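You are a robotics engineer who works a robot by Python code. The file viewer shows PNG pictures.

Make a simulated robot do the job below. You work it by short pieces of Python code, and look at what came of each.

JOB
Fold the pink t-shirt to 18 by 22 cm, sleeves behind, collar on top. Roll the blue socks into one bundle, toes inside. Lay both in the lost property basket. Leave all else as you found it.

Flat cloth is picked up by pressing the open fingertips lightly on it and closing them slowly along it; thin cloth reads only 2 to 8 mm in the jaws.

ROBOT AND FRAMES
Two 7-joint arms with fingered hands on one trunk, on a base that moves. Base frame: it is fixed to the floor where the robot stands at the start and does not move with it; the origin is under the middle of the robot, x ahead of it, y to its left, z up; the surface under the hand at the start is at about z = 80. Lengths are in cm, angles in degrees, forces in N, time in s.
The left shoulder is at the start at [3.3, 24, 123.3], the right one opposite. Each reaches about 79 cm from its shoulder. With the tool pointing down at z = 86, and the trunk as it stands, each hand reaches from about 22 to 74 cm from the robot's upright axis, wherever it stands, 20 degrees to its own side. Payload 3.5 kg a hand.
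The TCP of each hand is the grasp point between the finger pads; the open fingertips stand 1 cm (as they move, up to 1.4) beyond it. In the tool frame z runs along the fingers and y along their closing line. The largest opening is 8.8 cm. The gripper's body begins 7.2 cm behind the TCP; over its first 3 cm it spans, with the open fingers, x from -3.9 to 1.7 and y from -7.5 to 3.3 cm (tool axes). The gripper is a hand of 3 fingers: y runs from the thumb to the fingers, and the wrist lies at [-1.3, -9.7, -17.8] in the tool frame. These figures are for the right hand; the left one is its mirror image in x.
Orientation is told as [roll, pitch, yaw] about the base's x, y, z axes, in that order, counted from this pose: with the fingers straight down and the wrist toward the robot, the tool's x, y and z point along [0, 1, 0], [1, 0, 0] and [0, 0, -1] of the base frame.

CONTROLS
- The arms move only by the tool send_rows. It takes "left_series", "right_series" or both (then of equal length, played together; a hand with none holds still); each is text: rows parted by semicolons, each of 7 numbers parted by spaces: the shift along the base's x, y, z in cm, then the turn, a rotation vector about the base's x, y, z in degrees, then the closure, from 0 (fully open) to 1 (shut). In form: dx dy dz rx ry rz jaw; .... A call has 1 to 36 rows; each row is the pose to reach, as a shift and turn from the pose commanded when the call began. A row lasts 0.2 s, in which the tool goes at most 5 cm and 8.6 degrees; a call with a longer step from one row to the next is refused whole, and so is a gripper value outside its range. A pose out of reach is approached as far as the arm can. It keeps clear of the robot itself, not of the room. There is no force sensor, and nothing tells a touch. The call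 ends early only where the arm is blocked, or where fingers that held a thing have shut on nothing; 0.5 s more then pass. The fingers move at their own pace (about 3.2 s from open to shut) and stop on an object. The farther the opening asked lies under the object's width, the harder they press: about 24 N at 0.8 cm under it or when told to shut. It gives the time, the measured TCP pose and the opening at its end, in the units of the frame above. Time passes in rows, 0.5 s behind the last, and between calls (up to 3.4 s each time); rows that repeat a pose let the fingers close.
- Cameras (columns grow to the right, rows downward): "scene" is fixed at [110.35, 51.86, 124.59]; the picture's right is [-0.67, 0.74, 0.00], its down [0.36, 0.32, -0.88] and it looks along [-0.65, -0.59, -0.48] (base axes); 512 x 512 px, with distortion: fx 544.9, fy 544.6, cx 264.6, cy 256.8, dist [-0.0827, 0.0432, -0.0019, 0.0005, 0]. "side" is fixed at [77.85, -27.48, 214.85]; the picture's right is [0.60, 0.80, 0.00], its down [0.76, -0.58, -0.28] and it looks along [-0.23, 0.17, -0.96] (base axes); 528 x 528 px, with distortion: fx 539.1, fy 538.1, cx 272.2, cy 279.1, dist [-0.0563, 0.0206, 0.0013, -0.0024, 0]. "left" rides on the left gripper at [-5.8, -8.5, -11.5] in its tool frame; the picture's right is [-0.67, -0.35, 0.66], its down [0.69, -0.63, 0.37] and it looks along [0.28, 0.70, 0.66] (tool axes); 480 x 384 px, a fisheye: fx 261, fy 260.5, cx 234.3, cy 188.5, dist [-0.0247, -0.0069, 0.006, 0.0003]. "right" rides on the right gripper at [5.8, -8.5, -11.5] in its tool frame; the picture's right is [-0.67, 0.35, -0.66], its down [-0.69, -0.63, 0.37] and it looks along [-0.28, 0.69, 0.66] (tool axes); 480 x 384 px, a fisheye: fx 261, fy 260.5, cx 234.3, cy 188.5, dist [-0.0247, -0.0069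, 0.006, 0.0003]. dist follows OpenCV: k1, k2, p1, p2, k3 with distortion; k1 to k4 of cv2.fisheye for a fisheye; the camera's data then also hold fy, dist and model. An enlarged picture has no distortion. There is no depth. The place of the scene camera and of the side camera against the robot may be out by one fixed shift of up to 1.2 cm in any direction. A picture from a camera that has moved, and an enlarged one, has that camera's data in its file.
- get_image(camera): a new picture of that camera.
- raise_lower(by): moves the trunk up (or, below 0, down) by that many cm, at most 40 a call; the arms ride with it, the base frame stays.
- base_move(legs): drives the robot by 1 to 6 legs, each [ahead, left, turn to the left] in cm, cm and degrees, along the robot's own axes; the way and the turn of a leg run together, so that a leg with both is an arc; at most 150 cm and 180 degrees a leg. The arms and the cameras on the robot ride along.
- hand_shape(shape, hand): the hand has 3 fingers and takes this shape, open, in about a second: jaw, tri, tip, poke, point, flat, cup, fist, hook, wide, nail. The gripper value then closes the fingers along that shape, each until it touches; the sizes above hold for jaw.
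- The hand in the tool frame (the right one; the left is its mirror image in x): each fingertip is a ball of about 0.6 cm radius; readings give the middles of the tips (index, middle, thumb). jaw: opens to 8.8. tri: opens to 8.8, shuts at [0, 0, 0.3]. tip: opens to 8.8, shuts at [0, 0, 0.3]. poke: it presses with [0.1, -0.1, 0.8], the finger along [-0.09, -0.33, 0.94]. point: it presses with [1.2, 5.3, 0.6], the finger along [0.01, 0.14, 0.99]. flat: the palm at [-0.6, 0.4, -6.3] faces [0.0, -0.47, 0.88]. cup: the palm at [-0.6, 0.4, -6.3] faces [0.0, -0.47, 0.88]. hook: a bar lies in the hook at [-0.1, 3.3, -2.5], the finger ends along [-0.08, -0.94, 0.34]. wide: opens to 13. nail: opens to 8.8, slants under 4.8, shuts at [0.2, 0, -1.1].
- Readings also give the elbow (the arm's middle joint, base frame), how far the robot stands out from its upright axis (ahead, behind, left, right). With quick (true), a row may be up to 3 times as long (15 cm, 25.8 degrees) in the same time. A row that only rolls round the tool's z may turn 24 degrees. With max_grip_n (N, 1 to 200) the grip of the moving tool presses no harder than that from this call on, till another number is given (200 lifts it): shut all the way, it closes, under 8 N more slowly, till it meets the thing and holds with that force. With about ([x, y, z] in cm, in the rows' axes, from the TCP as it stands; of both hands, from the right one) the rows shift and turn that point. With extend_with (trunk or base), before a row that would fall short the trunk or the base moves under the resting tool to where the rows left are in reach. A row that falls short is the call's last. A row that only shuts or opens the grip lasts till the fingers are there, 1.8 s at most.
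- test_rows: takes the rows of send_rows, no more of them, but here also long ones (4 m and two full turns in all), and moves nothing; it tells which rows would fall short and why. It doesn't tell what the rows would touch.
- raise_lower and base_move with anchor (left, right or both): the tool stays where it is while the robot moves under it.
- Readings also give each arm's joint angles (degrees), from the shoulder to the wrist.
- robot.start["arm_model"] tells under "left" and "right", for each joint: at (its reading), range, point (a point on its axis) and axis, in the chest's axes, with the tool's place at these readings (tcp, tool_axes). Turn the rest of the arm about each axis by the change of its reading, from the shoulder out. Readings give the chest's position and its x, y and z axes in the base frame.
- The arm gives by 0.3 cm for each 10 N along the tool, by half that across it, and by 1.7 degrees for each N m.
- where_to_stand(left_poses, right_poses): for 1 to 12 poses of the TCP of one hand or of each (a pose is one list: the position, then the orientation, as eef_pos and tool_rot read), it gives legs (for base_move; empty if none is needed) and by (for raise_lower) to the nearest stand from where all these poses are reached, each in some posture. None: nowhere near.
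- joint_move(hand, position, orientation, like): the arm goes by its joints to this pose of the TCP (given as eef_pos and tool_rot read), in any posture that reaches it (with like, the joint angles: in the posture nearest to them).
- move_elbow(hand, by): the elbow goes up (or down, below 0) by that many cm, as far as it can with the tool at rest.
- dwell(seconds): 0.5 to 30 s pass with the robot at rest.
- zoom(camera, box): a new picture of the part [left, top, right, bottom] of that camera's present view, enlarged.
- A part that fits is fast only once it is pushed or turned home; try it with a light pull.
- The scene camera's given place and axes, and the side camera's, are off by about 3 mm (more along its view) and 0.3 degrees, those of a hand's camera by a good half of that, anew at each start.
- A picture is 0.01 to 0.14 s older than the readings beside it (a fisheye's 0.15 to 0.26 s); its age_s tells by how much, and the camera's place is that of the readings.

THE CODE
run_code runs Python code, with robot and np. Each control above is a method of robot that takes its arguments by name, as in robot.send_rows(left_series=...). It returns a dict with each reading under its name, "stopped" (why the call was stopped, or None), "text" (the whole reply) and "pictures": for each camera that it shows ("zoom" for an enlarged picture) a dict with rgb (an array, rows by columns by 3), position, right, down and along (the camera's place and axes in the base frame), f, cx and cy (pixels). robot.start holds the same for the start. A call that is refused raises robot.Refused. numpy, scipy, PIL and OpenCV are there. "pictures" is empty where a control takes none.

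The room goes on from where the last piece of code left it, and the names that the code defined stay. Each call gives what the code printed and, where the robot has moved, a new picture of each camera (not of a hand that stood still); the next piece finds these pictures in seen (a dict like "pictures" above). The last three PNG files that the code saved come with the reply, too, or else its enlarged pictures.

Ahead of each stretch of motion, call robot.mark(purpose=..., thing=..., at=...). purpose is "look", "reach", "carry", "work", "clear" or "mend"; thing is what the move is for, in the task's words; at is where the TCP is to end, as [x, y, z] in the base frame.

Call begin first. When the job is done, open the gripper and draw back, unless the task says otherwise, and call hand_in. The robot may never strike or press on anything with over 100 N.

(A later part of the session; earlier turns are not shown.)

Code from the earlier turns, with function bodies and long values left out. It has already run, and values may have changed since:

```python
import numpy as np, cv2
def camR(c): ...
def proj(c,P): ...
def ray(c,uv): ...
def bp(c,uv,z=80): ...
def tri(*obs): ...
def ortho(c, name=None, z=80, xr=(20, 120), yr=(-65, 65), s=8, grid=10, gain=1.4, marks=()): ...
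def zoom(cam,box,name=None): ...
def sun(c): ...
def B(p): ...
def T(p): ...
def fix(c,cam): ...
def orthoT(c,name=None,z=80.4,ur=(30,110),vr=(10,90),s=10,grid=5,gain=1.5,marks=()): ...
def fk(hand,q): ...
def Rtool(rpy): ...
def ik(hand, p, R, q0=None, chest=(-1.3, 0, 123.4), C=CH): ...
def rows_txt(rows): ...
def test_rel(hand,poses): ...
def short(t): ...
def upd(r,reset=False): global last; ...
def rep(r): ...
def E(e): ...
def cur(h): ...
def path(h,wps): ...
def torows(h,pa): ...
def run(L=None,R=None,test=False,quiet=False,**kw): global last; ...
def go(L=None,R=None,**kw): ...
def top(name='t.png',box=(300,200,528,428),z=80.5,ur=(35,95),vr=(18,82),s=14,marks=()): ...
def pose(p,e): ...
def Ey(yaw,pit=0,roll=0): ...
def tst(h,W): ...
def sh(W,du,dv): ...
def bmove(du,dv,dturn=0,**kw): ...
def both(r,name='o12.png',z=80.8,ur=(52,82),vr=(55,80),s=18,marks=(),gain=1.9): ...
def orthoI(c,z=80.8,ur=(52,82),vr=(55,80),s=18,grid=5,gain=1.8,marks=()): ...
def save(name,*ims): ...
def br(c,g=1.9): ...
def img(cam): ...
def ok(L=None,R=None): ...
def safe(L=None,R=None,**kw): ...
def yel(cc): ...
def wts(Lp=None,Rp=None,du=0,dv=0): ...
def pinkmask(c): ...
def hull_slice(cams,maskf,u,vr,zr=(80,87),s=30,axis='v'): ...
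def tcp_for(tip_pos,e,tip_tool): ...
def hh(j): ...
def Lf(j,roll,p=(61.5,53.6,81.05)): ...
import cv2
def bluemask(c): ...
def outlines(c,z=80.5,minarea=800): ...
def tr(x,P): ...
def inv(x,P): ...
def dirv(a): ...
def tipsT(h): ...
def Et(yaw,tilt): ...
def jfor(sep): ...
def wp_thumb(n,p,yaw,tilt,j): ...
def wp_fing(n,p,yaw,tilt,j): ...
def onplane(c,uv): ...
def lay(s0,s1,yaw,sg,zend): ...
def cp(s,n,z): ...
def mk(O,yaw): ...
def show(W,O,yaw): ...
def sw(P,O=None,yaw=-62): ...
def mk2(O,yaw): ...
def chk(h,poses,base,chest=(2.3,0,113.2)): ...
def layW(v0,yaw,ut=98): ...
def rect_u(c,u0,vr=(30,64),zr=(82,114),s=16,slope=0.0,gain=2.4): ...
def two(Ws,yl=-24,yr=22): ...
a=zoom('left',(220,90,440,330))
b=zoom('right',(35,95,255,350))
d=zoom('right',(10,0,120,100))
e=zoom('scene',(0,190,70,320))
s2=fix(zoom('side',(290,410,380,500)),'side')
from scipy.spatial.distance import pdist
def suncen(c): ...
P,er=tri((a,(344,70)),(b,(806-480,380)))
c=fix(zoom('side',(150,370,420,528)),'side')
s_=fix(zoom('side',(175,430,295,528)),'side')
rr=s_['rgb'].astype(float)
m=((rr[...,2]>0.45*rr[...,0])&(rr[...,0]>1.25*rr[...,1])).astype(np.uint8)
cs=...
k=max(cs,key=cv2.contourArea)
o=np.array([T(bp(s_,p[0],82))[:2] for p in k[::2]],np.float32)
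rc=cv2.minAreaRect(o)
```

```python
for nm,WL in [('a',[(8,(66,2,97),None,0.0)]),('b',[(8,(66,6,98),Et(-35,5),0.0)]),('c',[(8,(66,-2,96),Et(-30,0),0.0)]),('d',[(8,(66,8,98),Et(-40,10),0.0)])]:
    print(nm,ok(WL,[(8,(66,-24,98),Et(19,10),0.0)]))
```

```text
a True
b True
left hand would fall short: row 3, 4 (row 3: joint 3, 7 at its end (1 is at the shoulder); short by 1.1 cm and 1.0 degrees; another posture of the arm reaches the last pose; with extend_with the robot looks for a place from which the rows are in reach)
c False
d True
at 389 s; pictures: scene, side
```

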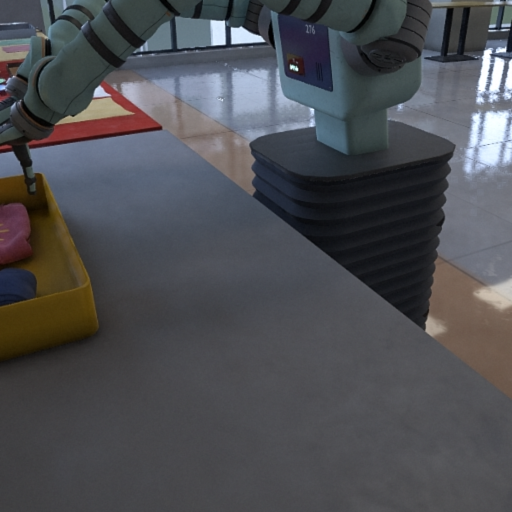

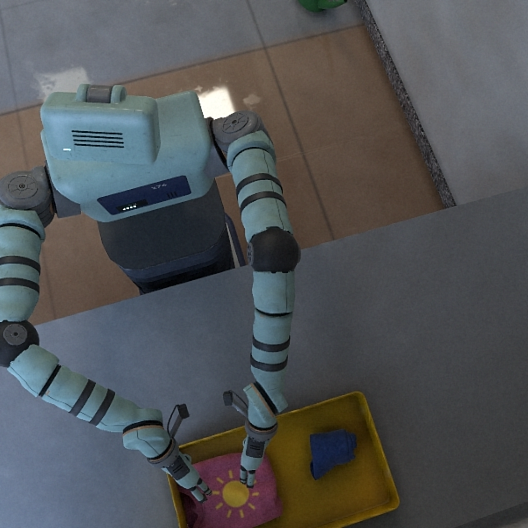

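```python
robot.mark(purpose='clear',thing='lost property basket',at=B([66,8,98]).round(1).tolist())
r=safe([(8,(66,8,98),Et(-40,10),0.0)],[(8,(66,-24,98),Et(19,10),0.0)])
c=fix(zoom('side',(150,370,420,528)),'side'); orthoT(c,'t.png',z=88,ur=(72,110),vr=(-28,32),s=14)
s_=fix(zoom('side',(165,420,300,528)),'side'); orthoT(s_,'u.png',z=82,ur=(78,106),vr=(-24,6),s=24,gain=1.7)
rr=s_['rgb'].astype(float); m=((rr[...,2]>0.45*rr[...,0])&(rr[...,0]>1.25*rr[...,1])).astype(np.uint8)
cs,_=cv2.findContours(cv2.morphologyEx(m,cv2.MORPH_OPEN,np.ones((3,3),np.uint8)),cv2.RETR_EXTERNAL,cv2.CHAIN_APPROX_NONE); k=max(cs,key=cv2.contourArea)
o=np.array([T(bp(s_,p[0],82))[:2] for p in k[::2]],np.float32); rc=cv2.minAreaRect(o); print(np.round(rc[1],1),'fill',round(cv2.contourArea(o)/(rc[1][0]*rc[1][1]),2))
```

```text
t 392.0 stopped None
  left [65.79  8.09 98.11] [  0.  -10.1 -40. ] open 8.71 elbow [ 41.  32. 133.] q [ 141.   68. -147.  122.   16.   -8.  108.] tips [[-0.5, 4.65, 0.31], [1.01, 4.99, 0.36], [-0.01, -5.11, 0.07]]
  right [ 65.81 -23.88  98.08] [ -0.2 -10.   19. ] open 8.24 elbow [ 43. -53. 126.] q [ 114.   75. -107.  129.   60.  -54.   98.] tips [[0.54, 4.78, 0.22], [-0.83, 5.01, 0.33], [0.04, -5.11, 0.14]]
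  base [15.8 -8.8] 0.5 chest [ 17.8  -8.9 113.2] [-20.9, 24.5]
[17.6 22.4] fill 0.92
at 392 s; pictures: scene, right, left, side, t.png, u.png
```

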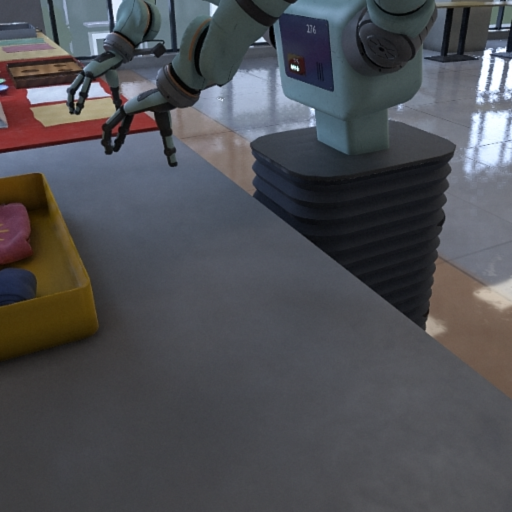

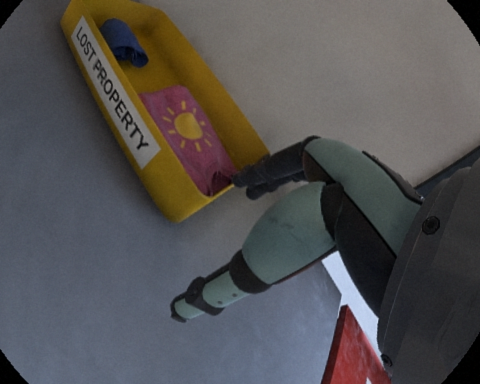

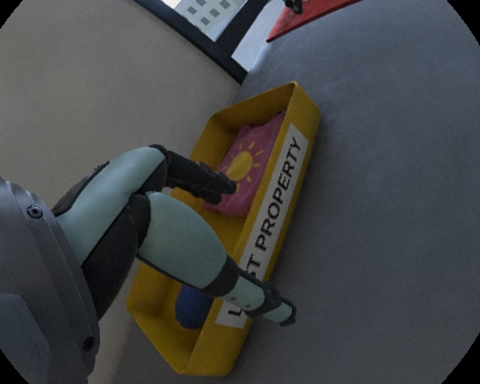

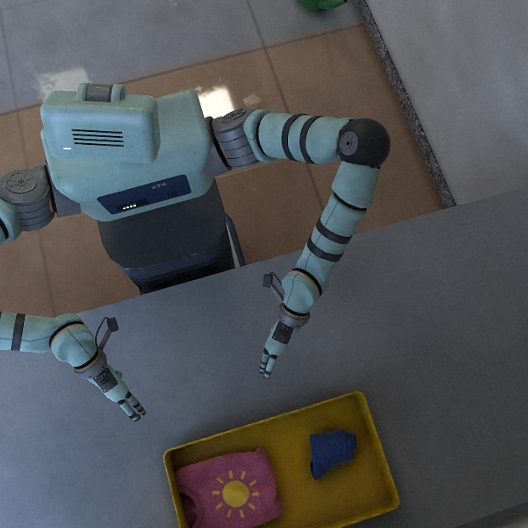

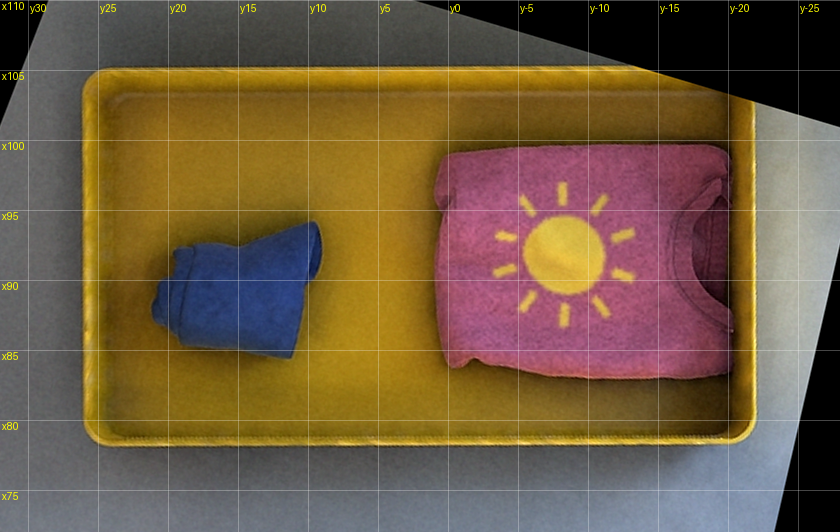

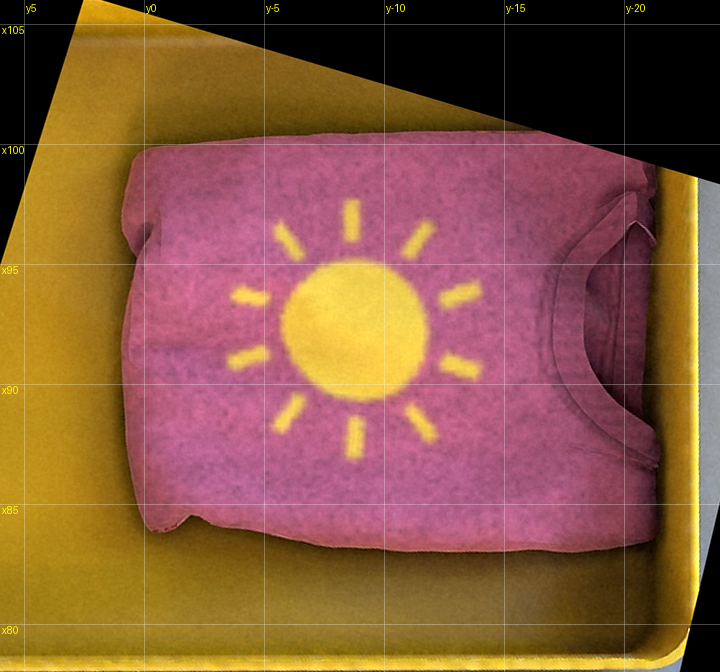

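Request:
hand_in()

```text
Handed in.
```

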